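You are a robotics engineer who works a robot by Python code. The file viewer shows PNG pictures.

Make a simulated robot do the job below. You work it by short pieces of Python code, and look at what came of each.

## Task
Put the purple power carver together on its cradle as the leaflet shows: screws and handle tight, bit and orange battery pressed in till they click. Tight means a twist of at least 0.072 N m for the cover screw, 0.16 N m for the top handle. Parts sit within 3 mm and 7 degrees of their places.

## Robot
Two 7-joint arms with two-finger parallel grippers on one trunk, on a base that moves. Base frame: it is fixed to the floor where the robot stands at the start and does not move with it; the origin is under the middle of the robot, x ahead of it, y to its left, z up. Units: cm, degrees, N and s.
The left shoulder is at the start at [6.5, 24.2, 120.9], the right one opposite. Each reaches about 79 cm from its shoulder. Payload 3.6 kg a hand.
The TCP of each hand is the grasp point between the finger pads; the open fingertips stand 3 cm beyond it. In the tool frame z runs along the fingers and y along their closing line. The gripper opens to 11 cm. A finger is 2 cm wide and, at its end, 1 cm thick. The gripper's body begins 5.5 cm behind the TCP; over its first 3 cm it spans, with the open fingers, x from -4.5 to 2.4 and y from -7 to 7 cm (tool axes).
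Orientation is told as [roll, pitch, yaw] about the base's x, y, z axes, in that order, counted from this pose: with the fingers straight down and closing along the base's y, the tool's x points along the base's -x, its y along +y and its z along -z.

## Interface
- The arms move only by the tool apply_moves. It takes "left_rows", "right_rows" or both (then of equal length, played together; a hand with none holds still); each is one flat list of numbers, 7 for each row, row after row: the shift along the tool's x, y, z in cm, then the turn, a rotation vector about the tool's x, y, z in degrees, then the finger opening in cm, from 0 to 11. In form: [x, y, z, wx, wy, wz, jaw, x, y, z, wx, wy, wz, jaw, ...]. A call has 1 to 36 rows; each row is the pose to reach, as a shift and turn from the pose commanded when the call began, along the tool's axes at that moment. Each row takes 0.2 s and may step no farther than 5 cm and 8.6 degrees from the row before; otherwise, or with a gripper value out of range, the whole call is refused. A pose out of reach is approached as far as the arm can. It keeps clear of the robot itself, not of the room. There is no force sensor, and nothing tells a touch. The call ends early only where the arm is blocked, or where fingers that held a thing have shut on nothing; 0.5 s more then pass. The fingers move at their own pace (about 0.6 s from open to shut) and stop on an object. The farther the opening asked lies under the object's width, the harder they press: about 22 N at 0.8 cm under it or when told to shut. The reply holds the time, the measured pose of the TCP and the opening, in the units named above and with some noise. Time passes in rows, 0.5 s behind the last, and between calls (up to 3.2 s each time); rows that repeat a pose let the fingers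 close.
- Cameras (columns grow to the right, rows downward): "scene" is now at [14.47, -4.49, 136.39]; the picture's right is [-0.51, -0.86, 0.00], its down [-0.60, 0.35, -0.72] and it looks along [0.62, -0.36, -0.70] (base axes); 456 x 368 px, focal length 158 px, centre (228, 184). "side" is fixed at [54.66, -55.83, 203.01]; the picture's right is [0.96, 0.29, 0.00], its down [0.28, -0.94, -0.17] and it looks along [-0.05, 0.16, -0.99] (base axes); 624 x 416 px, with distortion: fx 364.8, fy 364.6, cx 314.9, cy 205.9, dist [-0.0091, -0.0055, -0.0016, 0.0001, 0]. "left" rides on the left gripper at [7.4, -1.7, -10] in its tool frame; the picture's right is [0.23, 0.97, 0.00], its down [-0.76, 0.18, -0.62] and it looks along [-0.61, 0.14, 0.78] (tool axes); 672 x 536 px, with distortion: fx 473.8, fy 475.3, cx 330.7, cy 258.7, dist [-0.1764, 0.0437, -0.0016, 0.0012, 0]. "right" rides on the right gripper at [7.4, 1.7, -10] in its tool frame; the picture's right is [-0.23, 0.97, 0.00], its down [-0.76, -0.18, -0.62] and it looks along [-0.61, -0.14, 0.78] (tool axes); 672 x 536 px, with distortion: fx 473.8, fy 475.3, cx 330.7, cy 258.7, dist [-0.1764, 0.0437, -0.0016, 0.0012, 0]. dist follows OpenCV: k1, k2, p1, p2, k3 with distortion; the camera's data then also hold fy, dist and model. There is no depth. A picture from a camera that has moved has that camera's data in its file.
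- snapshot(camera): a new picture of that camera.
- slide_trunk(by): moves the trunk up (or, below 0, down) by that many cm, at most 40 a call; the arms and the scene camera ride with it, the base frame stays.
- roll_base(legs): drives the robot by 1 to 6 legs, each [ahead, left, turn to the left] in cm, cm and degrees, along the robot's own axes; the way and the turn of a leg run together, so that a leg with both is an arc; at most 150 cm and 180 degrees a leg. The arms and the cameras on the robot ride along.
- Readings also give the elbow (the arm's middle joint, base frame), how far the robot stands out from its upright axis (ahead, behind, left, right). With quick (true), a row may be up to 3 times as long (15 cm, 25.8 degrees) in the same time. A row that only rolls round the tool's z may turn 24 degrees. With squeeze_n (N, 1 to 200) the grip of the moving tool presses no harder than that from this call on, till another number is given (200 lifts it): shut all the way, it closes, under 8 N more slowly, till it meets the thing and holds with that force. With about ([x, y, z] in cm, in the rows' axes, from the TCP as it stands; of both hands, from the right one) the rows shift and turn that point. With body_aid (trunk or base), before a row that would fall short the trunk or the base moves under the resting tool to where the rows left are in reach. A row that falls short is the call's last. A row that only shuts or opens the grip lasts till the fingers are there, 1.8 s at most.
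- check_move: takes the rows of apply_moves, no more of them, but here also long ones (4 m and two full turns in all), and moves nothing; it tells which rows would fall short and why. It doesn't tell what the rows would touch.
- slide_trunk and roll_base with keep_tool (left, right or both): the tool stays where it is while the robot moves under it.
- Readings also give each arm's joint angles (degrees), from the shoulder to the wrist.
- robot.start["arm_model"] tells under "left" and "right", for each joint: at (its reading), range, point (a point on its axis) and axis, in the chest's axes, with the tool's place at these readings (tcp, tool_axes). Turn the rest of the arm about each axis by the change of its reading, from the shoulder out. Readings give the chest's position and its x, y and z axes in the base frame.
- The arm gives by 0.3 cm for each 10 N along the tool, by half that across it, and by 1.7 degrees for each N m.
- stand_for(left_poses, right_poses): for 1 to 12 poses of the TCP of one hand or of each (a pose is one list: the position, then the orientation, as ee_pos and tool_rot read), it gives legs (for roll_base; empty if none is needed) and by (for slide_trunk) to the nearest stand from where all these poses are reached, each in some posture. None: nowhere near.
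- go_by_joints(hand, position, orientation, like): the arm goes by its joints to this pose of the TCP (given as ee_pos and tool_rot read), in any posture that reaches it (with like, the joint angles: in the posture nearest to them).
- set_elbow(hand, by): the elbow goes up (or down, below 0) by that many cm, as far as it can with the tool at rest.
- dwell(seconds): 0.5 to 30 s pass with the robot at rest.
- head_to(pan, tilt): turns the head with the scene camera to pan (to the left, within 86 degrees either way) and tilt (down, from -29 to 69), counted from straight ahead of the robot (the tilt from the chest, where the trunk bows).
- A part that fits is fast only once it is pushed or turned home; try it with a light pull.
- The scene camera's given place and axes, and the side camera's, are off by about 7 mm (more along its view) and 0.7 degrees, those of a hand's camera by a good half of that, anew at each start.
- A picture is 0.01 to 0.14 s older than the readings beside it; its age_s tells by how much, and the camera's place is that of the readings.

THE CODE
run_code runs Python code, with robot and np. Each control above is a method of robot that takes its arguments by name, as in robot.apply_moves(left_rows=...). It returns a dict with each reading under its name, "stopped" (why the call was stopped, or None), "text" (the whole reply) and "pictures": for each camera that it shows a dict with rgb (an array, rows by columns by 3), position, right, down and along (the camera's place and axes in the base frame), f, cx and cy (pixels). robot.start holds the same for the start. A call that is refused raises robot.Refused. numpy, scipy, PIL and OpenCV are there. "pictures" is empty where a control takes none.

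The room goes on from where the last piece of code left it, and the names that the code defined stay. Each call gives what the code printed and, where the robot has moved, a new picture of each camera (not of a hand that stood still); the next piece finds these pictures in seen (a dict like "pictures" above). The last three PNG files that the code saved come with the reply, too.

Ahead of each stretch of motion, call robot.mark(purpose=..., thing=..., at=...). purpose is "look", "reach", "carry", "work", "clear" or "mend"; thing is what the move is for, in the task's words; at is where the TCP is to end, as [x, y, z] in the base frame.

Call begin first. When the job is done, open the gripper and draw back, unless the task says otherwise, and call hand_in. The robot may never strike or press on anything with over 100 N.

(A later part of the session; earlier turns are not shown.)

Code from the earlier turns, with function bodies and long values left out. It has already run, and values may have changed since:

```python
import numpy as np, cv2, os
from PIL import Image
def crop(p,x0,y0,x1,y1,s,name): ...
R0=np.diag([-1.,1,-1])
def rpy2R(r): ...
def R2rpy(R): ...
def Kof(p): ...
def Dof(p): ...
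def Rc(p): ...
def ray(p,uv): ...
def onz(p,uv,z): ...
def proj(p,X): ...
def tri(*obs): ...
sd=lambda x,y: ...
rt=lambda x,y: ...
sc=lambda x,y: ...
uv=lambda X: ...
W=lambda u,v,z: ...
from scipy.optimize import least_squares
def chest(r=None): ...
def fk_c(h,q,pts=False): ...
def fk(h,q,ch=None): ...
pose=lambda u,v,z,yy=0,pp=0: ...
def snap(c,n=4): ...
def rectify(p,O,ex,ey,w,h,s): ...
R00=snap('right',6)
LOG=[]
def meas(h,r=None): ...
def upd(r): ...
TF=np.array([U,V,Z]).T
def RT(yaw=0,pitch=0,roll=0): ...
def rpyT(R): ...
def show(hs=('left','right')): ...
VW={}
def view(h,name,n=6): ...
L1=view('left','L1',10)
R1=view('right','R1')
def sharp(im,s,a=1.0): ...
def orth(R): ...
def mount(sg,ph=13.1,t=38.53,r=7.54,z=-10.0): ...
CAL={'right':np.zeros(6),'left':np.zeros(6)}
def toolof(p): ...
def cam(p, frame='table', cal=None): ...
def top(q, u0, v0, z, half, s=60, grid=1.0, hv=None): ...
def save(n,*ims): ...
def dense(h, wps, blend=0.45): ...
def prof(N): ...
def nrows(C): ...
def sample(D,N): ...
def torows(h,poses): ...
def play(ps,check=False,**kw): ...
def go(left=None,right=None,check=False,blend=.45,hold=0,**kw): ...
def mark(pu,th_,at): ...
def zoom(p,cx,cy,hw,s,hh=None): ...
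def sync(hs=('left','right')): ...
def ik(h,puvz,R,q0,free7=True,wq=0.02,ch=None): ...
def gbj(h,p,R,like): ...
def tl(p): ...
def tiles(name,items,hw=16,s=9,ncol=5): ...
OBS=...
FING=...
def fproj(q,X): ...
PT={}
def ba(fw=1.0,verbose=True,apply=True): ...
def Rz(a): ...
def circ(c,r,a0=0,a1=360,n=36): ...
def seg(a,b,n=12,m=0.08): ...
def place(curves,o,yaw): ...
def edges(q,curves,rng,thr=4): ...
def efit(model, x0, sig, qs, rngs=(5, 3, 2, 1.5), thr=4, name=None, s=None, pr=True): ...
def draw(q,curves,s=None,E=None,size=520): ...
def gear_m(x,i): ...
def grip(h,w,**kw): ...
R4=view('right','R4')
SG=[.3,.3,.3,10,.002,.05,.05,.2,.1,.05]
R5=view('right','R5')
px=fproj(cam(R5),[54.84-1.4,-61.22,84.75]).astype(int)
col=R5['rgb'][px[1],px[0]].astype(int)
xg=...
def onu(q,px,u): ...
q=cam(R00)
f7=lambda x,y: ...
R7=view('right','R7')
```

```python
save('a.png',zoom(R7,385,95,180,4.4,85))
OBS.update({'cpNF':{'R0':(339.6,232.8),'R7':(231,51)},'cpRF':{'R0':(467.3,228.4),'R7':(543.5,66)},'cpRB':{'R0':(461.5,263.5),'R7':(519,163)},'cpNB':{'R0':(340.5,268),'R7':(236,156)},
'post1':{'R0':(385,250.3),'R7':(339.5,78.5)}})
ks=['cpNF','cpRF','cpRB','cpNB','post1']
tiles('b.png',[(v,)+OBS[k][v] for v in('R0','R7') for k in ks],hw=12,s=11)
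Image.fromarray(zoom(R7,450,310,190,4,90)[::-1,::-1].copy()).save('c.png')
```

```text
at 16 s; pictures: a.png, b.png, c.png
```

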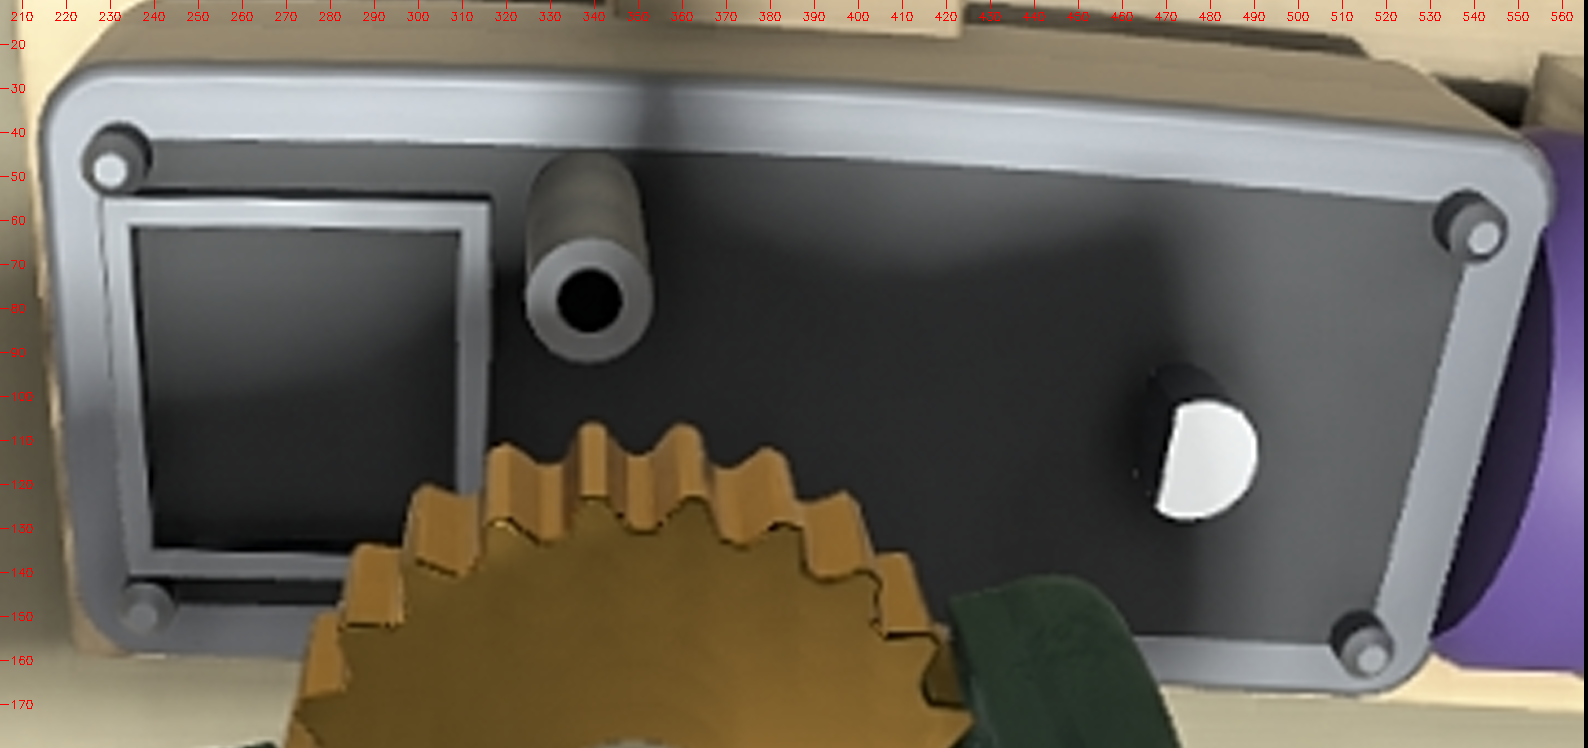

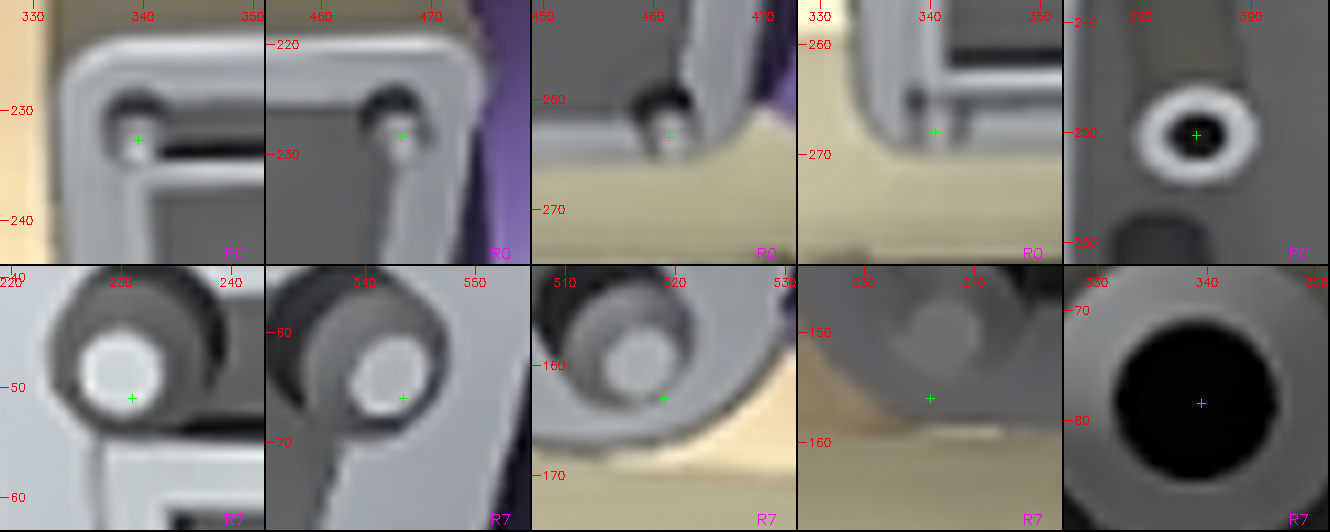

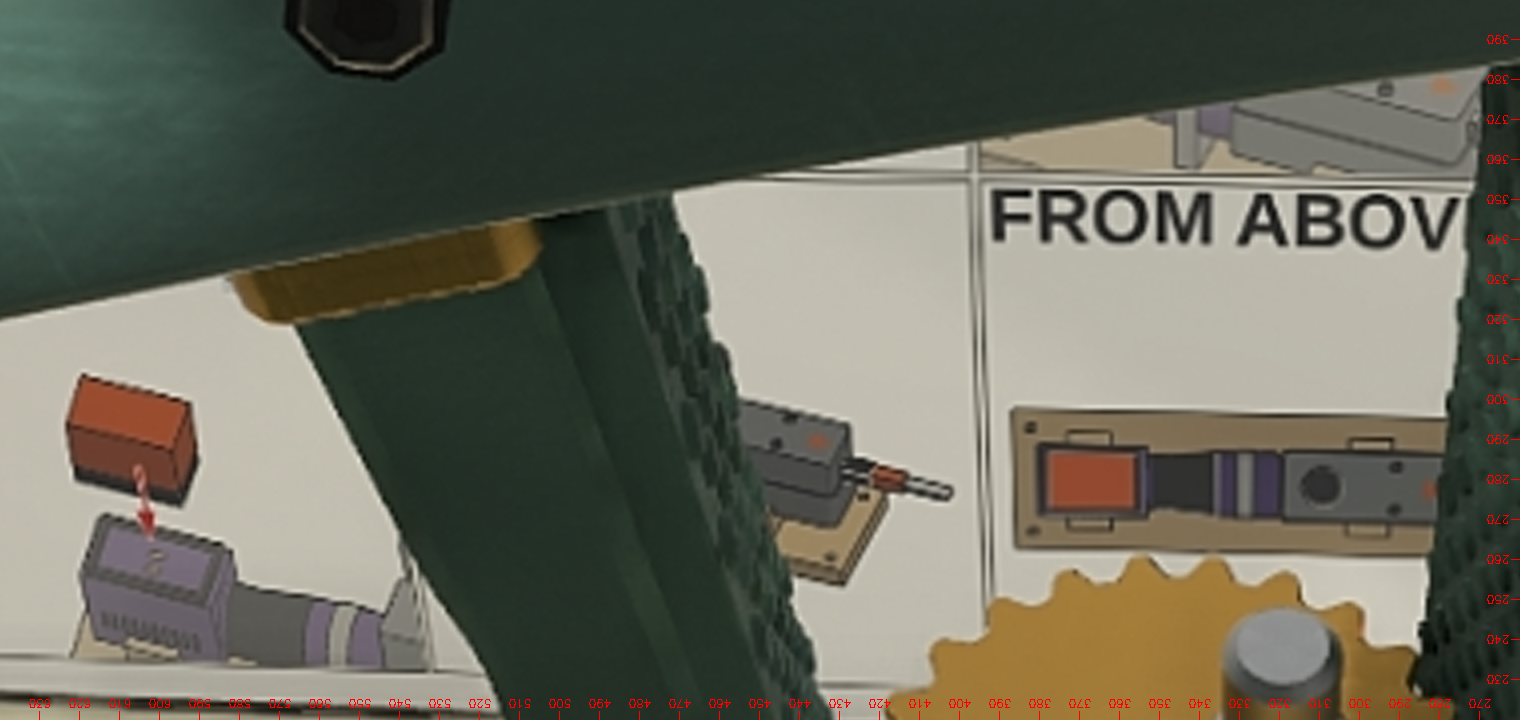

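```python
OBS.update({'cpNF':{'R0':(339.6,233.7),'R7':(230,48.7)},'cpRF':{'R0':(467.5,229.3),'R7':(542.3,63.9)},'cpRB':{'R0':(461.7,263.8),'R7':(516.8,159.7)},'cpNB':{'R0':(340.6,268.7),'R7':(237.2,149.9)},
'post1':{'R0':(385.1,250.3),'R7':(338.9,78.2)}})
OBS['scr1']['R3']=(602.3,133.8)
ba()
def rect(cx,cy,z,a,b,n=12,m=.1,sides=(0,1,2,3)):
    c=[(cx+a,cy-b,z),(cx+a,cy+b,z),(cx-a,cy+b,z),(cx-a,cy-b,z)]
    return [seg(c[k],c[(k+1)%4],n,m) for k in sides]   # 0:+x 1:+y 2:-x 3:-y
def hous_m(x,i):
    u,v,yaw,zs,rs,fl,px,py,zp,rp,rph,sx,zse,si,so=x
    a=np.degrees(np.arccos(fl/rs));h=np.sqrt(rs**2-fl**2)
    c=[circ((0,0,zs),rs,a+8,352-a),seg((fl,-h,zs),(fl,h,zs)),circ((px,-py,zp),rp),circ((px,-py,zp),rph)]+rect(sx,0,zse,si,si)+rect(sx,0,zse,so,so,sides=(1,2,3))
    if i==0: c+=[circ((px,py,zp),rp),circ((px,py,zp),rph)]
    return place(c,(u,v,0),yaw)
print(onz(cam(R7),(477,114.5),92.4))
xh=efit(hous_m,[58.33,-27.15,-90,92.4,.6,.33,6,1.85,94.2,.55,.28,8.7,91.5,1.55,1.8],[.5,.5,3,.5,.1,.1,.3,.2,.5,.1,.1,.3,.5,.2,.2],[cam(R00),cam(R7)],rngs=(3,2,1.5,1.5),name='a.png',s=3)
```

```text
right [-0.19 -0.7   0.7   0.03  0.24  0.39] +- [0.03 0.02 0.06 0.05 0.04 0.04]
left [-0.  0.  0.  0.  0.  0.] +- [0.4 0.4 0.4 0.4 0.4 0.4] fing [-0.03 -0.    0.  ]
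rms px 0.38301865515020816 [(('scr1', 'R2'), [2.3, -1.0])]
{'pin': [56.71, -53.61, 86.24], 'scr1': [49.2, -53.92, 86.29], 'cs1': [53.83, -38.21, 85.54], 'cs2': [62.86, -38.2, 85.49], 'leaf': [69.08, -39.67, 84.11], 'blk1': [51.05, -52.2, 84.99], 'blk2': [47.45, -52.18, 84.99], 'cr1': [52.34, -39.65, 85.39], 'cr2': [64.3, -39.67, 85.37], 'g1': [68.3, -59.24, 85.3], 'g2': [69.28, -56.38, 85.54], 'cpNF': [56.21, -37.53, 91.62], 'cpRF': [56.3, -24.45, 91.62], 'cpRB': [60.94, -24.43, 91.47], 'cpNB': [60.74, -37.57, 91.65], 'post1': [56.65, -33.14, 94.03]}
[ 58.46 -27.16  92.4 ]
fit [58.557, -27.072, -90.696, 92.144, 0.611, 0.308, 6.093, 1.84, 94.056, 0.529, 0.266, 8.805, 91.26, 1.605, 1.87] 
  +- [0.017, 0.017, 0.13, 0.04, 0.007, 0.013, 0.02, 0.008, 0.019, 0.004, 0.004, 0.019, 0.033, 0.007, 0.008] med px 0.19 n 474
at 16 s; pictures: a.png
```

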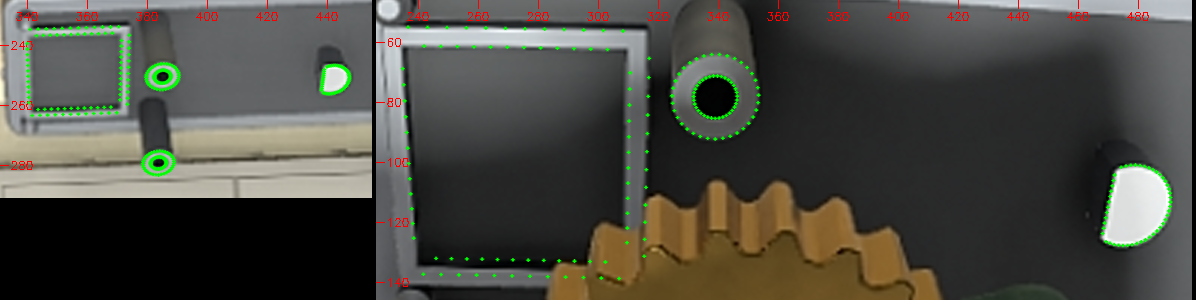

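```python
def hcam(p):
    q=cam(p,'tool')
    for k in('position','right','down','along'): q[k]=R0@q[k]
    return q
def hpose(p):
    t,R=toolof(p);return TF.T@t,TF.T@R@R0
def gear_m2(x,i):
    u,v,z,yaw,rt_=x[:5];t=np.radians(np.arange(-140,-60,1.5));r=rt_-.12+.12*np.cos(24*t)
    return gear_m(x[:10],i)+place([np.c_[r*np.cos(t),r*np.sin(t),0*t-x[10]]],(u,v,z),yaw)
gh=efit(gear_m2,[-.17,-.05,-2.3,-81.6,2.3,.655,.37,1.38,.875,.4,.95],SG+[.2],[hcam(R7)],rngs=(3,2,1.5,1.5),name='a.png')
def hous_m(x,i):
    u,v,yaw,zs,rs,fl,px,py,zp,rp,rph,sx,zse,sa,sb,wt,c1,c2,cy,zc,rc=x
    a=np.degrees(np.arccos(fl/rs));h=np.sqrt(rs**2-fl**2)
    F={'shaft':[circ((0,0,zs),rs,a+8,352-a),seg((fl,-h,zs),(fl,h,zs))],'p1':[circ((px,-py,zp),rp),circ((px,-py,zp),rph)],'p2':[circ((px,py,zp),rp),circ((px,py,zp),rph)],
       'NF':[circ((c1,-cy,zc),rc,n=16)],'NB':[circ((c1,cy,zc),rc,n=16)],'RF':[circ((c2,-cy,zc),rc,n=16)],'RB':[circ((c2,cy,zc),rc,n=16)]}
    for k in range(4): F['si%d'%k]=rect(sx,0,zse,sa,sb,sides=(k,));F['so%d'%k]=rect(sx,0,zse,sa+wt,sb+wt,sides=(k,))
    return place([c for k in HS[i].split() for c in F[k]],(u,v,0),yaw)
HS=['shaft p1 p2 si0 si1 si2 si3 so2 so3','shaft p1 NF NB RF RB si0 si1 si2 si3 so1 so2 so3']
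SH=[.5,.5,3,.5,.1,.1,.3,.2,.5,.1,.1,.3,.5,.2,.2,.1,.3,.3,.2,.4,.05]
xh=efit(hous_m,[58.55,-27.07,-90.4,92.15,.61,.31,6.09,1.84,94.05,.53,.27,8.8,91.26,1.6,1.7,.27,10.46,-2.63,2.29,91.6,.16],SH,[cam(R00),cam(R7)],rngs=(3,2,1.5,1.5),name='b.png',s=3)
def tcp_for(target,tyaw,off,oyaw):
    y=tyaw-oyaw;return np.array(target,float)-Rz(y)@np.array(off,float),y
p,y=tcp_for((xh[0],xh[1],xh[3]+.5+gh[10]),xh[2],gh[:3],gh[3]);print(p,y)
r=go(right=[(p+[0,-.7,3],RT(y+3),None,3.),(p,RT(y),None,1.5)])
R8=view('right','R8');tl(R8)
```

```text
fit [-0.168, -0.031, -2.287, -81.782, 2.3, 0.657, 0.342, 1.368, 0.88, 0.4, 1.168] 
  +- [0.01, 0.003, 0.016, 0.072, 0.002, 0.007, 0.008, 0.01, 0.006, 0.004, 0.013] med px 0.31 n 382
fit [58.57, -27.063, -90.432, 92.116, 0.612, 0.308, 6.093, 1.862, 94.006, 0.53, 0.267, 8.818, 91.319, 1.578, 1.677, 0.278, 10.494, -2.595, 2.281, 91.624, 0.152] 
  +- [0.011, 0.014, 0.041, 0.028, 0.007, 0.013, 0.014, 0.008, 0.018, 0.004, 0.004, 0.016, 0.026, 0.007, 0.007, 0.009, 0.019, 0.016, 0.006, 0.032, 0.004] med px 0.16 n 542
[ 58.74 -27.06  96.07] -8.649978441004706
t 18.0 stopped None
right uvz [ 58.83 -27.01  96.07] rpyT [ 0.3  0.1 -8.5] w 4.42 err [ 0.09  0.05 -0.  ] [0.31 0.05 0.15] 
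   q [101.3, 14.3, -105.1, 108.7, 115.6, -89.4, 129.1] elb [ 58.17 -55.36 122.39]
tool [ 58.84 -27.12  96.1 ] [ 0.3   0.22 -8.5 ] vs cmd [ 0.1  -0.07  0.03] [0.33 0.18 0.15] w 4.42
at 18 s; pictures: scene, right, side, a.png, b.png
```

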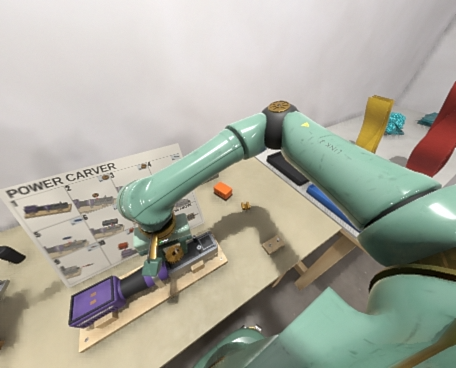

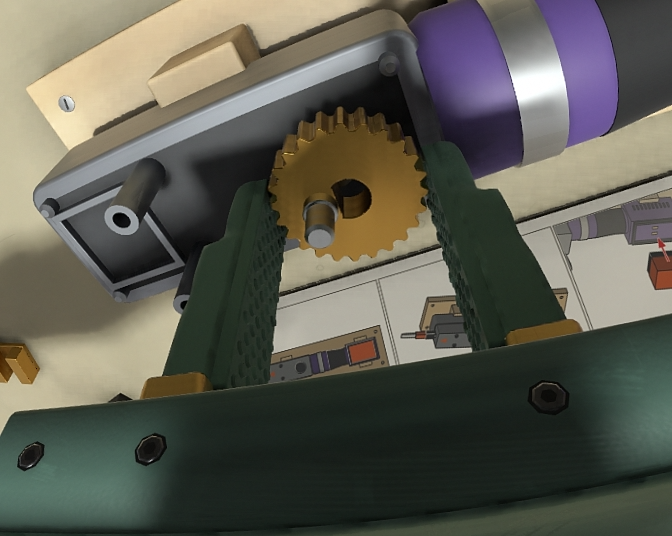

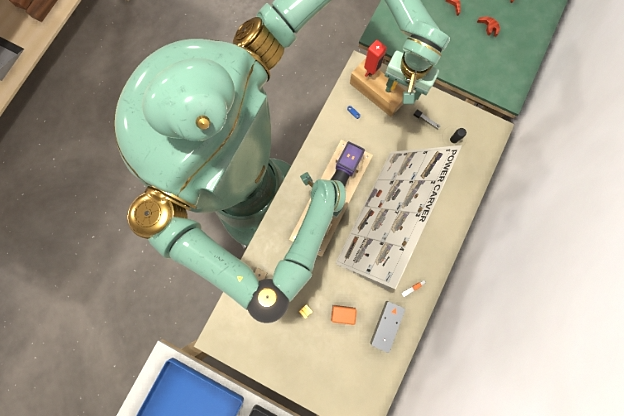

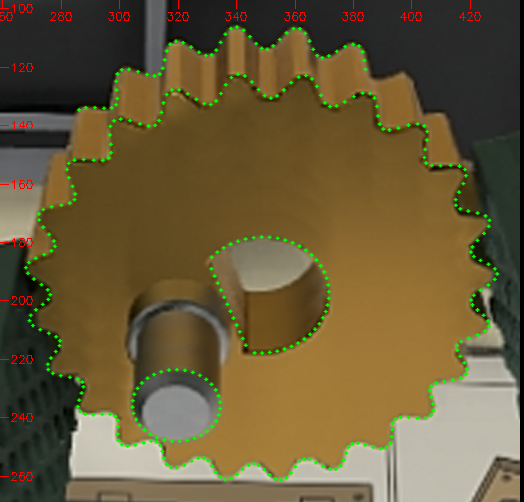

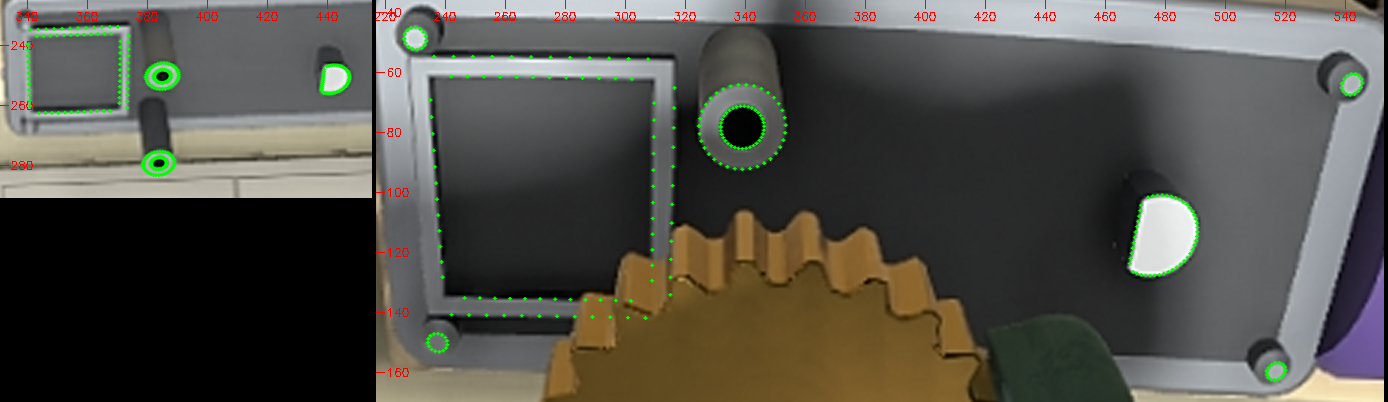

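```python
def bright(p,g=.55):
    q=dict(p);q['rgb']=(255*(p['rgb']/255.)**g).astype(np.uint8);return q
R8=view('right','R8',12)
HS=['shaft p1 NF NB RF RB si0 si1 si2 si3 so1 so2 so3','p1 NF NB RF si0 si1 si2 si3 so1 so2 so3','shaft p1 p2 si0 si1 si2 si3 so2 so3']
xh2=efit(hous_m,xh,SH,[cam(R7),cam(bright(R8))],rngs=(4,3,2,1.5),thr=2.5,name='b.png',s=2.2)
xh3=efit(hous_m,xh,SH,[cam(R7),cam(bright(R8)),cam(R00)],rngs=(4,3,2,1.5),thr=2.5)
t,R=hpose(R8);print('hole bottom',t+R@(gh[:3]-[0,0,1.2]))
HS=['shaft']
save('a.png',zoom(bright(R8,.4),352,195,35,9),draw(cam(bright(R8,.4)),hous_m(xh2,0),s=9))
```

```text
fit [58.509, -27.121, -90.433, 92.293, 0.607, 0.304, 6.035, 1.782, 93.948, 0.533, 0.271, 8.761, 91.45, 1.562, 1.662, 0.284, 10.401, -2.576, 2.262, 91.779, 0.151] 
  +- [0.007, 0.013, 0.039, 0.025, 0.006, 0.013, 0.014, 0.008, 0.016, 0.004, 0.004, 0.016, 0.012, 0.005, 0.006, 0.007, 0.017, 0.014, 0.005, 0.014, 0.003] med px 0.16 n 426
fit [58.525, -27.096, -90.475, 92.215, 0.609, 0.307, 6.062, 1.834, 94.063, 0.531, 0.265, 8.787, 91.427, 1.568, 1.665, 0.286, 10.435, -2.566, 2.264, 91.753, 0.15] 
  +- [0.007, 0.014, 0.038, 0.024, 0.009, 0.014, 0.015, 0.006, 0.01, 0.004, 0.003, 0.016, 0.013, 0.005, 0.005, 0.006, 0.017, 0.016, 0.005, 0.014, 0.003] med px 0.22 n 684
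hole bottom [ 58.66 -27.11  92.62]
at 18 s; pictures: b.png, a.png
```

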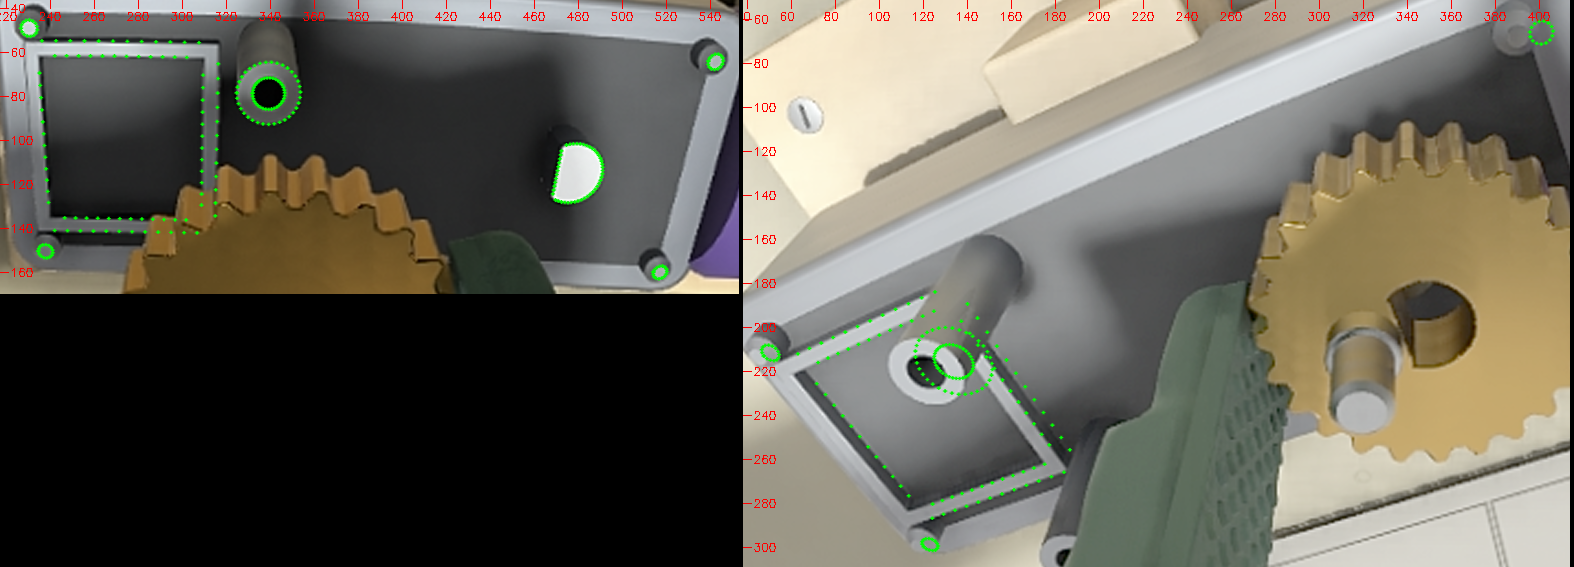

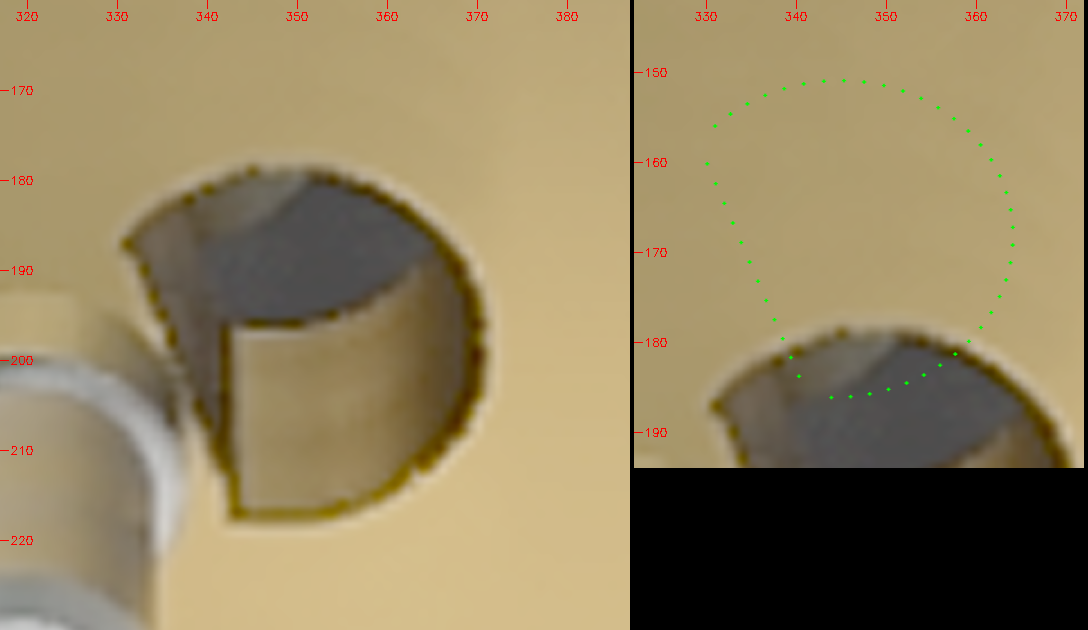

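```python
q=cam(R8)
for k in('cs1','post1','cpRF','cpNF','cpNB','g2'): print(k,fproj(q,PT[k]))
for i in range(3):
    p=robot.snapshot(camera='right')['pictures']['right'];print(p['age_s'],p['position'],p['along'].tolist())
    a=cv2.cvtColor(p['rgb'],cv2.COLOR_RGB2GRAY).astype(np.float32)[60:320,20:170];b=cv2.cvtColor(R8['rgb'],cv2.COLOR_RGB2GRAY).astype(np.float32)[60:320,20:170]
    print(cv2.phaseCorrelate(a,b))
print(LOG[-1]['text']);print(LOG[-2]['text'])
save('a.png',zoom(R8,110,240,110,3.5,160))
```

```text
cs1 [ 69.78 100.51]
post1 [132.03 215.9 ]
cpRF [402.75  64.4 ]
cpNF [ 52.33 209.9 ]
cpNB [123.93 297.21]
g2 [ 28.51 385.9 ]
0.092 [ 46.49 -33.53 106.14] [0.5255, -0.3271, -0.7854]
((0.004344622187005598, -0.005755584389106616), 0.9938666239608953)
0.092 [ 46.49 -33.53 106.14] [0.5255, -0.3271, -0.7854]
((0.003520127932645778, -0.015964287923452503), 0.9902869532078873)
0.092 [ 46.49 -33.53 106.14] [0.5255, -0.3271, -0.7854]
((0.015802257403649378, 0.00011244406584864919), 0.9906008052590453)
t: 18.0
left_ee_pos: [63.7, -5.67, 116.78]
left_tool_rot: [0.2, 0.0, 79.3]
left_width: 5.98
left_joint angles: [135.9, 60.3, -111.7, 106.5, -109.3, 119.5, -87.1]
left_elbow: [44.92, 15.59, 131.16]
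right_ee_pos: [52.86, -37.37, 96.07]
right_tool_rot: [0.3, 0.1, -19.1]
right_width: 4.42
right_joint angles: [101.3, 14.3, -105.1, 108.7, 115.6, -89.4, 129.1]
right_elbow: [46.99, -65.12, 122.39]
right joints allow a turn about the tool's z of: [90.0, -330.0]
trunk travel left (down, up): [-32.5, 43.8]
robot x, y, heading: [15.46, -29.18, -10.4]
stands out: [49.2, 31.3, 57.2, 35.1]
chest position: [19.78, -30.36, 121.13]
chest axes: [[0.9761, -0.1768, -0.1263], [0.1782, 0.984, -0.0001], [0.1243, -0.0224, 0.992]]
head pan, tilt: [-30.6, 44.2]
t: 16.4
left_ee_pos: [63.71, -5.67, 116.77]
left_tool_rot: [0.2, 0.0, 79.3]
left_width: 5.98
left_joint angles: [136.0, 60.2, -111.7, 106.5, -109.4, 119.7, -87.2]
left_elbow: [45.0, 15.74, 131.27]
right_ee_pos: [51.35, -43.14, 102.03]
right_tool_rot: [0.1, 0.0, 4.2]
right_width: 4.42
right_joint angles: [106.5, 26.6, -99.4, 118.5, 124.5, -97.6, 106.0]
right_elbow: [43.67, -70.94, 125.28]
right joints allow a turn about the tool's z of: [110.0, -310.0]
trunk travel left (down, up): [-32.5, 43.8]
robot x, y, heading: [15.45, -29.18, -10.4]
stands out: [49.2, 31.3, 57.2, 41.7]
chest position: [19.8, -30.36, 121.07]
chest axes: [[0.976, -0.1768, -0.1269], [0.1782, 0.984, -0.0001], [0.1249, -0.0225, 0.9919]]
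head pan, tilt: [-30.6, 44.2]
at 18 s; pictures: a.png
```

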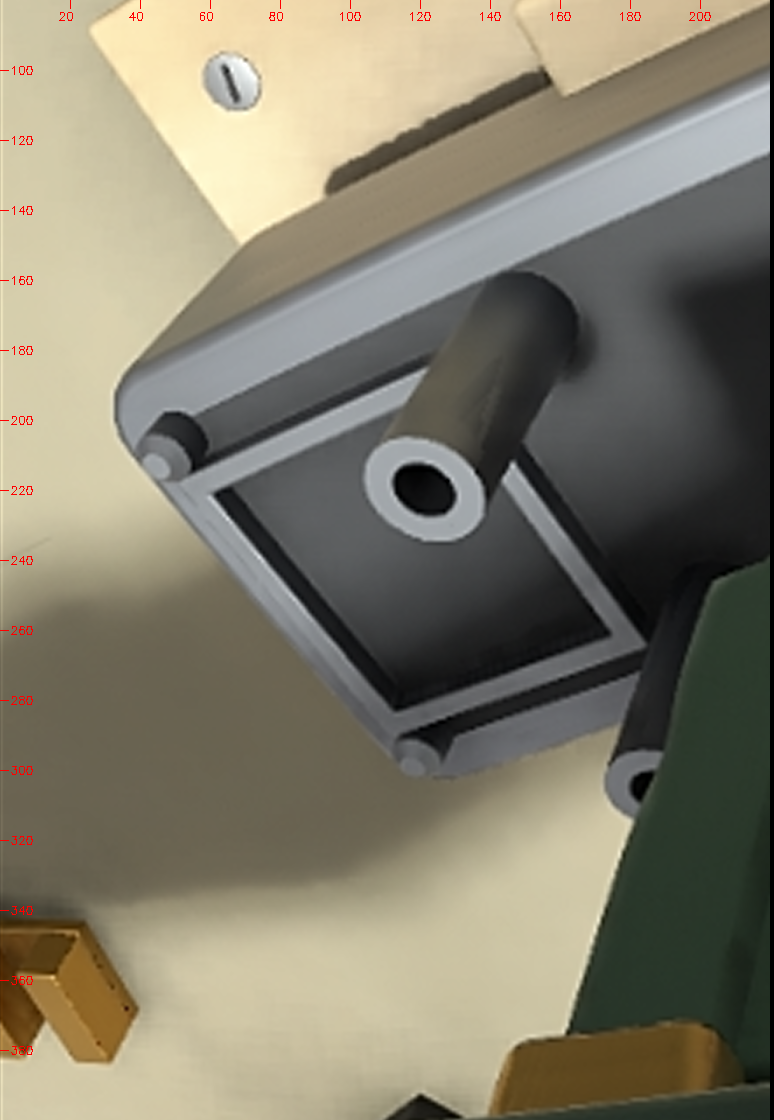

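```python
r=upd(robot.dwell(seconds=0.5));show(('right',))
R9=view('right','R9',10);tl(R9);print(R9['age_s'],uv(R9['position']),uv(R8['position']))
def shift(A,B,box):
    x0,y0,x1,y1=box;g=lambda p:cv2.cvtColor(p['rgb'],cv2.COLOR_RGB2GRAY).astype(np.float32)[y0:y1,x0:x1]
    return cv2.phaseCorrelate(g(A),g(B),cv2.createHanningWindow((x1-x0,y1-y0),cv2.CV_32F))
print(shift(R8,R9,(20,160,170,320)))
for L in LOG[2:]:
    p,R,_=fk('right',L['right_joint angles'],chest(L));print(L['t'],uv(p-meas('right',L)[0]))
```

```text
t 18.5 stopped None
right uvz [ 58.82 -27.02  96.08] rpyT [ 0.3  0.1 -8.3] w 4.42 err [0.08 0.04 0.01] [0.31 0.05 0.35] 
   q [101.3, 14.3, -105.0, 108.7, 115.7, -89.5, 129.1] elb [ 58.17 -55.36 122.39]
tool [ 58.83 -27.13  96.12] [ 0.29  0.24 -8.45] vs cmd [ 0.09 -0.07  0.05] [0.32 0.2  0.19] w 4.42
0.069 [ 51.86 -24.42 106.16] [ 51.86 -24.41 106.14]
((0.13948708713066083, -0.7696433219785632), 0.978579138914744)
8.4 [0.02 0.15 0.  ]
10.0 [-0.05 -0.02  0.08]
11.3 [-0.05  0.06 -0.04]
13.0 [-0.02  0.08 -0.01]
13.7 [-0.1  -0.08  0.  ]
16.4 [-0.01  0.02  0.01]
18.0 [ 0.   -0.02 -0.03]
18.5 [-0.    0.02  0.01]
at 18 s; pictures: scene, side
```

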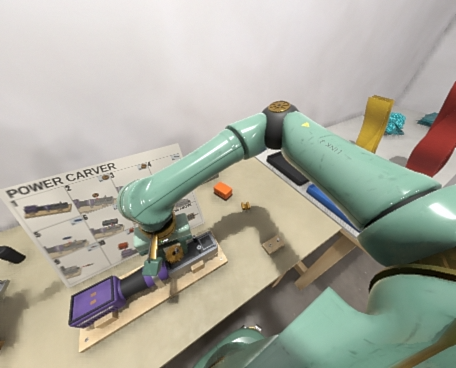

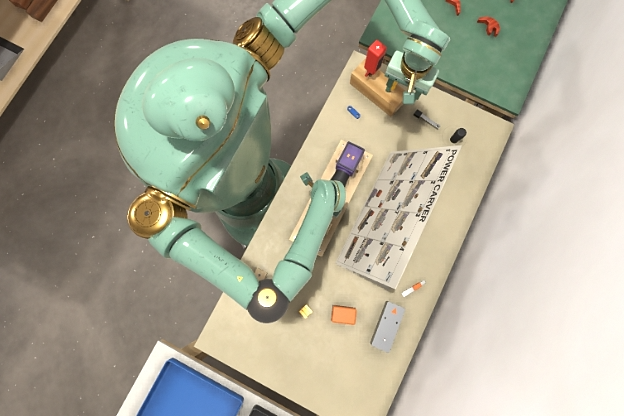

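```python
OBS['cs1']['R9']=(66.3,102.4);OBS['post1']['R9']=(121.4,218.8);OBS['cpRF']['R9']=(390,66.5);OBS['cpNF']['R9']=(44.6,212);OBS['cpNB']['R9']=(118.5,298.2);OBS['cr1']['R9']=(25.7,88)
OBS['blk1']['R3']=(527,188);OBS['blk2']['R3']=(649,146)
OBS['blk3']={'R0':(130,139),'R4':(561,130),'R5':(619,173)}
OBS['scr2']={'R0':(145.4,158.3),'R5':(579,259)}
OBS['g3']={'R1':(471.5,147),'R2':(100.3,74.6),'R5':(131,372)}
OBS['g1']['R4']=(95,307);OBS['g1']['R5']=(62,367)
L=[('cs1','R9'),('post1','R9'),('cpRF','R9'),('cpNF','R9'),('cpNB','R9'),('cr1','R9'),('blk1','R3'),('blk2','R3'),('blk3','R0'),('blk3','R4'),('blk3','R5'),('scr2','R0'),('scr2','R5'),('g3','R1'),('g3','R2'),('g3','R5'),('g1','R4'),('g1','R5'),('scr1','R2'),('scr1','R3')]
tiles('a.png',[(v,)+OBS[k][v] for k,v in L],hw=12,s=11)
print([(k,v.get('age_s')) for k,v in VW.items()])
```

```text
[('L1', 0.084), ('R1', 0.093), ('C1', 0.086), ('R0', 0.093), ('L0', 0.083), ('R2', 0.069), ('L2', 0.093), ('R3', 0.089), ('C3', 0.082), ('S3', 0.081), ('R4', 0.073), ('R5', 0.074), ('R6', 0.074), ('R7', 0.092), ('R8', 0.092), ('R9', 0.069)]
at 18 s; pictures: a.png
```

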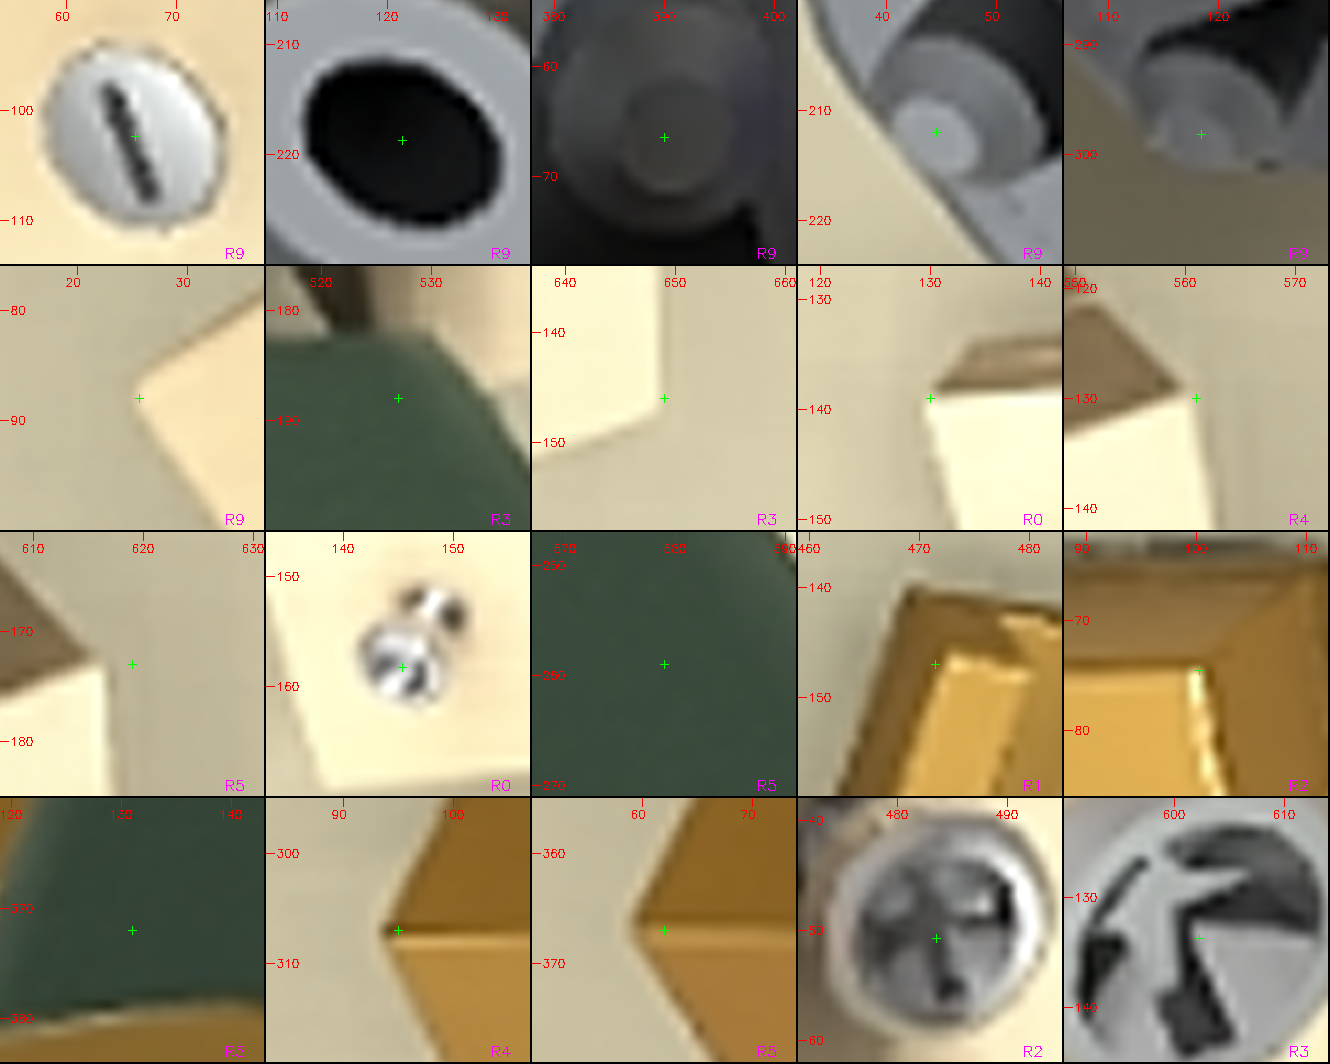

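```python
OBS['cs1']['R9']=(65.9,102.9);OBS['post1']['R9']=(121.4,219.1);OBS['cpRF']['R9']=(391.1,66.4);OBS['cpNF']['R9']=(44.5,212.3);OBS['cpNB']['R9']=(118.8,298.6);OBS['cr1']['R9']=(24.8,87.5)
del OBS['blk1']['R3'];OBS['blk2']['R3']=(648.6,147.2)
OBS['blk3']={'R0':(129.7,138.9),'R4':(560,129.4),'R5':(616,172.6),'R6':(619,173)}
OBS['scr2']={'R0':(145.2,158.3),'R6':(579,259)}
OBS['g3']={'R1':(472.6,146.2),'R2':(100.2,74.3)}
OBS['g1']['R4']=(93.5,307.4);OBS['g1']['R5']=(58.8,366.6)
del OBS['blk3']['R6'];del OBS['scr2']
SOFF={}
def ba(fw=1.0,so=0.1,verbose=True,apply=True):
    names=[k for k in OBS if len(OBS[k])>=2]
    X0=np.array([tri(*[(cam(VW[v]),x) for v,x in OBS[k].items()])[0] for k in names])
    vs=sorted({v for k in names for v in OBS[k]});nv=len(vs)
    base={v:{a:b for a,b in VW[v].items() if a not in('rgb','off')} for v in vs}
    idx={v:[i for i,k in enumerate(names) if v in OBS[k]] for v in vs};ob={v:np.array([OBS[names[i]][v] for i in idx[v]]) for v in vs}
    sgo=np.array([SOFF.get(v,so) for v in vs])[:,None]
    def f(x,det=False):
        cal={'right':x[:6],'left':x[6:12]};a,zt,dw=x[12:15];O=x[15:15+3*nv].reshape(-1,3);X=x[15+3*nv:].reshape(-1,3)
        res=[];lab=[]
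        for j,v in enumerate(vs):
            q=cam(base[v],cal=cal[base[v]['hand']]);res+=list((fproj(q,X[idx[v]]-O[j])-ob[v])/.5);lab+=[(names[i],v) for i in idx[v]]
        for h,ref in(('right',R1),('left',L1)):
            q=cam(ref,'tool',cal[h])
            for (sx,sy),w,o in FING[h]: res.append((fproj(q,[sx*(1+a),sy*(w/2+dw),3+zt])-o)/.7*fw);lab.append(('fing',h))
        if det: return lab,res
        return np.r_[np.ravel(res),x[:3]/.4,x[3:6]/.4,x[6:9]/.4,x[9:12]/.4,a/.03,zt/.04,dw/.02,(O/sgo).ravel()]
    s=least_squares(f,np.r_[CAL['right'],CAL['left'],0,0,0,np.zeros(3*nv),X0.ravel()],loss='soft_l1',f_scale=2)
    sg=np.sqrt(np.diag(np.linalg.inv(s.jac.T@s.jac)));O=s.x[15:15+3*nv].reshape(-1,3);X=s.x[15+3*nv:].reshape(-1,3)
    print('right',s.x[:6],'+-',sg[:6]);print('left',s.x[6:12],'+-',sg[6:12],'fing',s.x[12:15])
    print('offs',{v:np.round(O[j],2).tolist() for j,v in enumerate(vs)})
    lab,res=f(s.x,True);print('rms px',round(np.sqrt(np.mean(np.square(res)))*.5,2),[(l,np.round(r*.5,1).tolist()) for l,r in zip(lab,res) if np.abs(r).max()>2])
    if apply:
        CAL['right']=s.x[:6];CAL['left']=s.x[6:12]
        for i,k in enumerate(names): PT[k]=X[i]
        for j,v in enumerate(vs): VW[v]['off']=O[j]
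    if verbose: print({k:np.round(X[i],2).tolist() for i,k in enumerate(names)})
ba(so=.01,apply=False,verbose=False);print();ba(fw=0,so=.01,apply=False,verbose=False);print();ba(so=.15,apply=False)
for k in['R1','R2','R3','R4','R5','R6','R7','R8','R9']:
    t,R=toolof(VW[k]);print(k,uv(VW[k]['tcp'][0]-t),R.T@(VW[k]['tcp'][0]-t))
```

```text
right [-0.14 -0.66  0.65 -0.08  0.15  0.36] +- [0.03 0.02 0.06 0.04 0.04 0.04]
left [-0. -0. -0. -0. -0.  0.] +- [0.4 0.4 0.4 0.4 0.4 0.4] fing [-0.03 -0.    0.03]
offs {'R0': [0.01, -0.01, 0.01], 'R1': [-0.0, 0.0, 0.0], 'R2': [-0.02, -0.01, 0.0], 'R3': [0.04, 0.01, -0.0], 'R4': [0.0, 0.0, 0.01], 'R5': [-0.0, 0.0, -0.01], 'R7': [-0.04, -0.02, -0.01], 'R9': [0.01, 0.01, -0.0]}
rms px 0.42 [(('cpRF', 'R0'), [-0.3, 1.2]), (('scr1', 'R2'), [1.4, -0.9]), (('g1', 'R5'), [1.2, -0.4]), (('cpRF', 'R7'), [-0.2, -1.3])]

right [-0.1  -0.6   0.01 -0.09  0.08  0.36] +- [0.03 0.04 0.4  0.04 0.06 0.05]
left [-0. -0.  0. -0. -0. -0.] +- [0.4 0.4 0.4 0.4 0.4 0.4] fing [-0.  0. -0.]
offs {'R0': [0.0, -0.0, 0.01], 'R1': [-0.0, 0.0, 0.0], 'R2': [-0.02, -0.01, 0.0], 'R3': [0.04, 0.01, -0.0], 'R4': [0.0, 0.0, 0.01], 'R5': [-0.0, 0.0, -0.01], 'R7': [-0.03, -0.02, -0.01], 'R9': [0.01, 0.01, -0.0]}
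rms px 0.4 [(('cpRF', 'R0'), [-0.1, 1.1]), (('scr1', 'R2'), [1.6, -0.9]), (('g1', 'R5'), [1.1, -0.3]), (('cpRF', 'R7'), [-0.3, -1.2])]

right [-0.19 -0.66  0.69 -0.03  0.12  0.2 ] +- [0.05 0.05 0.07 0.14 0.15 0.1 ]
left [ 0.  0.  0.  0. -0. -0.] +- [0.4 0.4 0.4 0.4 0.4 0.4] fing [-0.03 -0.01  0.01]
offs {'R0': [0.02, -0.05, 0.01], 'R1': [0.05, 0.08, 0.06], 'R2': [-0.02, -0.03, -0.01], 'R3': [0.1, 0.01, -0.01], 'R4': [-0.01, -0.02, 0.06], 'R5': [-0.03, 0.02, -0.02], 'R7': [-0.08, -0.09, -0.04], 'R9': [-0.03, 0.09, -0.04]}
rms px 0.16 []
{'pin': [56.68, -53.72, 86.46], 'scr1': [49.32, -54.0, 86.39], 'cs1': [53.81, -38.36, 85.64], 'cs2': [62.8, -38.31, 85.59], 'leaf': [68.99, -39.8, 84.28], 'blk1': [51.08, -52.32, 85.16], 'blk2': [47.51, -52.29, 85.15], 'cr1': [52.35, -39.82, 85.51], 'cr2': [64.24, -39.78, 85.48], 'g1': [68.32, -59.26, 85.34], 'g2': [69.32, -56.39, 85.54], 'cpNF': [56.07, -37.59, 91.9], 'cpRF': [56.12, -24.71, 91.88], 'cpRB': [60.7, -24.68, 91.74], 'cpNB': [60.63, -37.65, 91.79], 'post1': [56.49, -33.26, 94.28], 'blk3': [47.49, -59.25, 85.17], 'g3': [65.58, -58.22, 85.37]}
R1 [ 0.04 -0.06  0.09] [-0.04 -0.06 -0.09]
R2 [-0.08 -0.12 -0.  ] [0.13 0.07 0.  ]
R3 [ 0.12  0.11 -0.06] [-0.13 -0.1   0.07]
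R4 [ 0.04 -0.04  0.1 ] [ 0.03 -0.05 -0.1 ]
R5 [-0.01 -0.04 -0.  ] [0.04 0.01 0.  ]
R6 [ 0.19  0.04 -0.05] [-0.07 -0.18  0.06]
R7 [-0.02 -0.07 -0.09] [ 0.04 -0.07  0.09]
R8 [-0.01  0.12 -0.03] [0.03 0.11 0.03]
R9 [-0.01  0.11 -0.04] [0.03 0.11 0.04]
at 18 s; pictures: none, as the robot has not moved
```

```python
ba(so=.07,verbose=False)
gh=efit(gear_m2,gh,SG+[.2],[hcam(R7)],rngs=(3,2,1.5,1.5))
HS=['shaft p1 NF NB RF RB si0 si1 si2 si3 so1 so2 so3','p1 NF NB RF si0 si1 si2 si3 so1 so2 so3','shaft p1 p2 si0 si1 si2 si3 so2 so3']
s0=onz(cam(R7),fproj(cam({k:v for k,v in R7.items() if k!='off'},cal=np.array([-0.19,-0.7,0.7,0.03,0.24,0.39])),[58.57,-27.063,92.116]),92.35);print(s0,[PT[k] for k in('cpNF','cpNB','cpRF','cpRB','post1')])
x0=np.array([s0[0],s0[1],-90.3,92.35,.6,.3,6.0,1.85,PT['post1'][2],.53,.27,8.7,91.5,1.56,1.66,.28,10.35,-2.58,2.27,91.8,.15])
xh=efit(hous_m,x0,SH,[cam(R7),cam(bright(R9)),cam(R00)],rngs=(4,3,2,1.5),thr=2.5,name='b.png',s=1.8)
t,R=hpose(R9);t=t+R9['off'];print('hole bottom',t+R@(gh[:3]-[0,0,1.2]))
HS=['shaft']
save('a.png',draw(cam(bright(R9,.4)),hous_m(xh,0),s=12))
```

```text
right [-0.17 -0.66  0.69 -0.06  0.13  0.27] +- [0.04 0.03 0.06 0.1  0.1  0.08]
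left [ 0.  0. -0. -0. -0. -0.] +- [0.4 0.4 0.4 0.4 0.4 0.4] fing [-0.03 -0.01  0.01]
offs {'R0': [0.01, -0.05, 0.02], 'R1': [0.02, 0.06, 0.04], 'R2': [-0.02, -0.03, 0.0], 'R3': [0.09, 0.02, -0.01], 'R4': [-0.0, -0.02, 0.04], 'R5': [-0.02, 0.02, -0.04], 'R7': [-0.07, -0.08, -0.02], 'R9': [-0.0, 0.08, -0.02]}
rms px 0.17 []
fit [-0.186, -0.02, -2.257, -81.719, 2.3, 0.657, 0.341, 1.369, 0.875, 0.4, 1.163] 
  +- [0.01, 0.003, 0.016, 0.072, 0.002, 0.006, 0.008, 0.009, 0.006, 0.004, 0.013] med px 0.3 n 383
[ 58.41 -27.25  92.35] [array([ 56.07, -37.58,  91.94]), array([ 60.62, -37.64,  91.83]), array([ 56.12, -24.72,  91.95]), array([ 60.7 , -24.68,  91.79]), array([ 56.49, -33.25,  94.33])]
fit [58.367, -27.277, -90.288, 92.446, 0.602, 0.302, 5.985, 1.848, 94.328, 0.52, 0.262, 8.681, 91.647, 1.55, 1.651, 0.274, 10.32, -2.546, 2.25, 91.935, 0.149] 
  +- [0.006, 0.012, 0.039, 0.019, 0.006, 0.012, 0.013, 0.005, 0.006, 0.003, 0.002, 0.013, 0.009, 0.004, 0.004, 0.005, 0.015, 0.013, 0.005, 0.011, 0.003] med px 0.13 n 740
hole bottom [ 58.63 -27.03  92.64]
at 18 s; pictures: b.png, a.png
```

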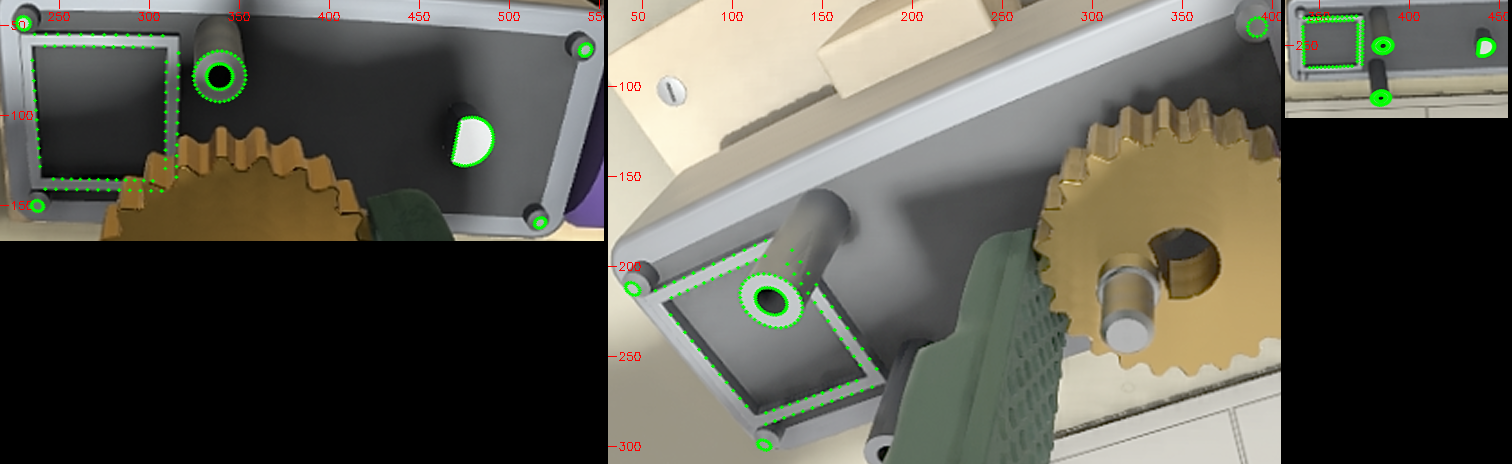

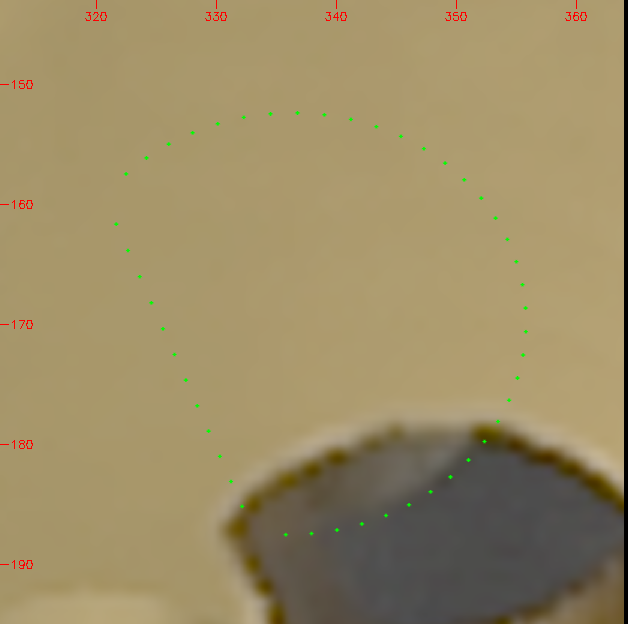

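```python
def arcv(u,v,z,r,a0,a1,n=25):
    t=np.radians(np.linspace(a0,a1,n));return np.c_[u+r*np.sin(t),v+0*t,z+r*np.cos(t)]
def onv(q,px,v):
    o,d=ray(q,px);return o+d*(v-o[1])/d[1]
for v in(-24.2,-23.9,-23.6):
    print(v,[np.round(onv(cam(R7),px,v),2)[[0,2]].tolist() for px in[(556,68),(557.7,90),(555.5,115),(548,137),(535,153)]])
    print('  ',[np.round(onv(cam(R00),px,v),2)[[0,2]].tolist() for px in[f7(1088,370),f7(1093,440),f7(1082,510),f7(1058,565)]])
save('a.png',zoom(bright(R9),460,110,100,4.5),zoom(bright(R7),560,105,40,6,75))
C9=view('scene','C9');save('b.png',zoom(bright(C9),175,255,45,9))
```

```text
-24.2 [[56.19, 92.24], [56.91, 92.89], [57.84, 93.3], [58.88, 93.2], [60.01, 92.45]]
   [[55.87, 92.83], [56.58, 93.54], [57.78, 93.59], [59.27, 93.0]]
-23.9 [[56.34, 91.64], [57.09, 92.31], [58.05, 92.73], [59.12, 92.63], [60.28, 91.85]]
   [[56.49, 91.98], [57.21, 92.7], [58.44, 92.76], [59.97, 92.15]]
-23.6 [[56.5, 91.04], [57.27, 91.74], [58.26, 92.17], [59.36, 92.06], [60.56, 91.26]]
   [[57.11, 91.13], [57.85, 91.86], [59.11, 91.92], [60.66, 91.3]]
at 18 s; pictures: a.png, b.png
```

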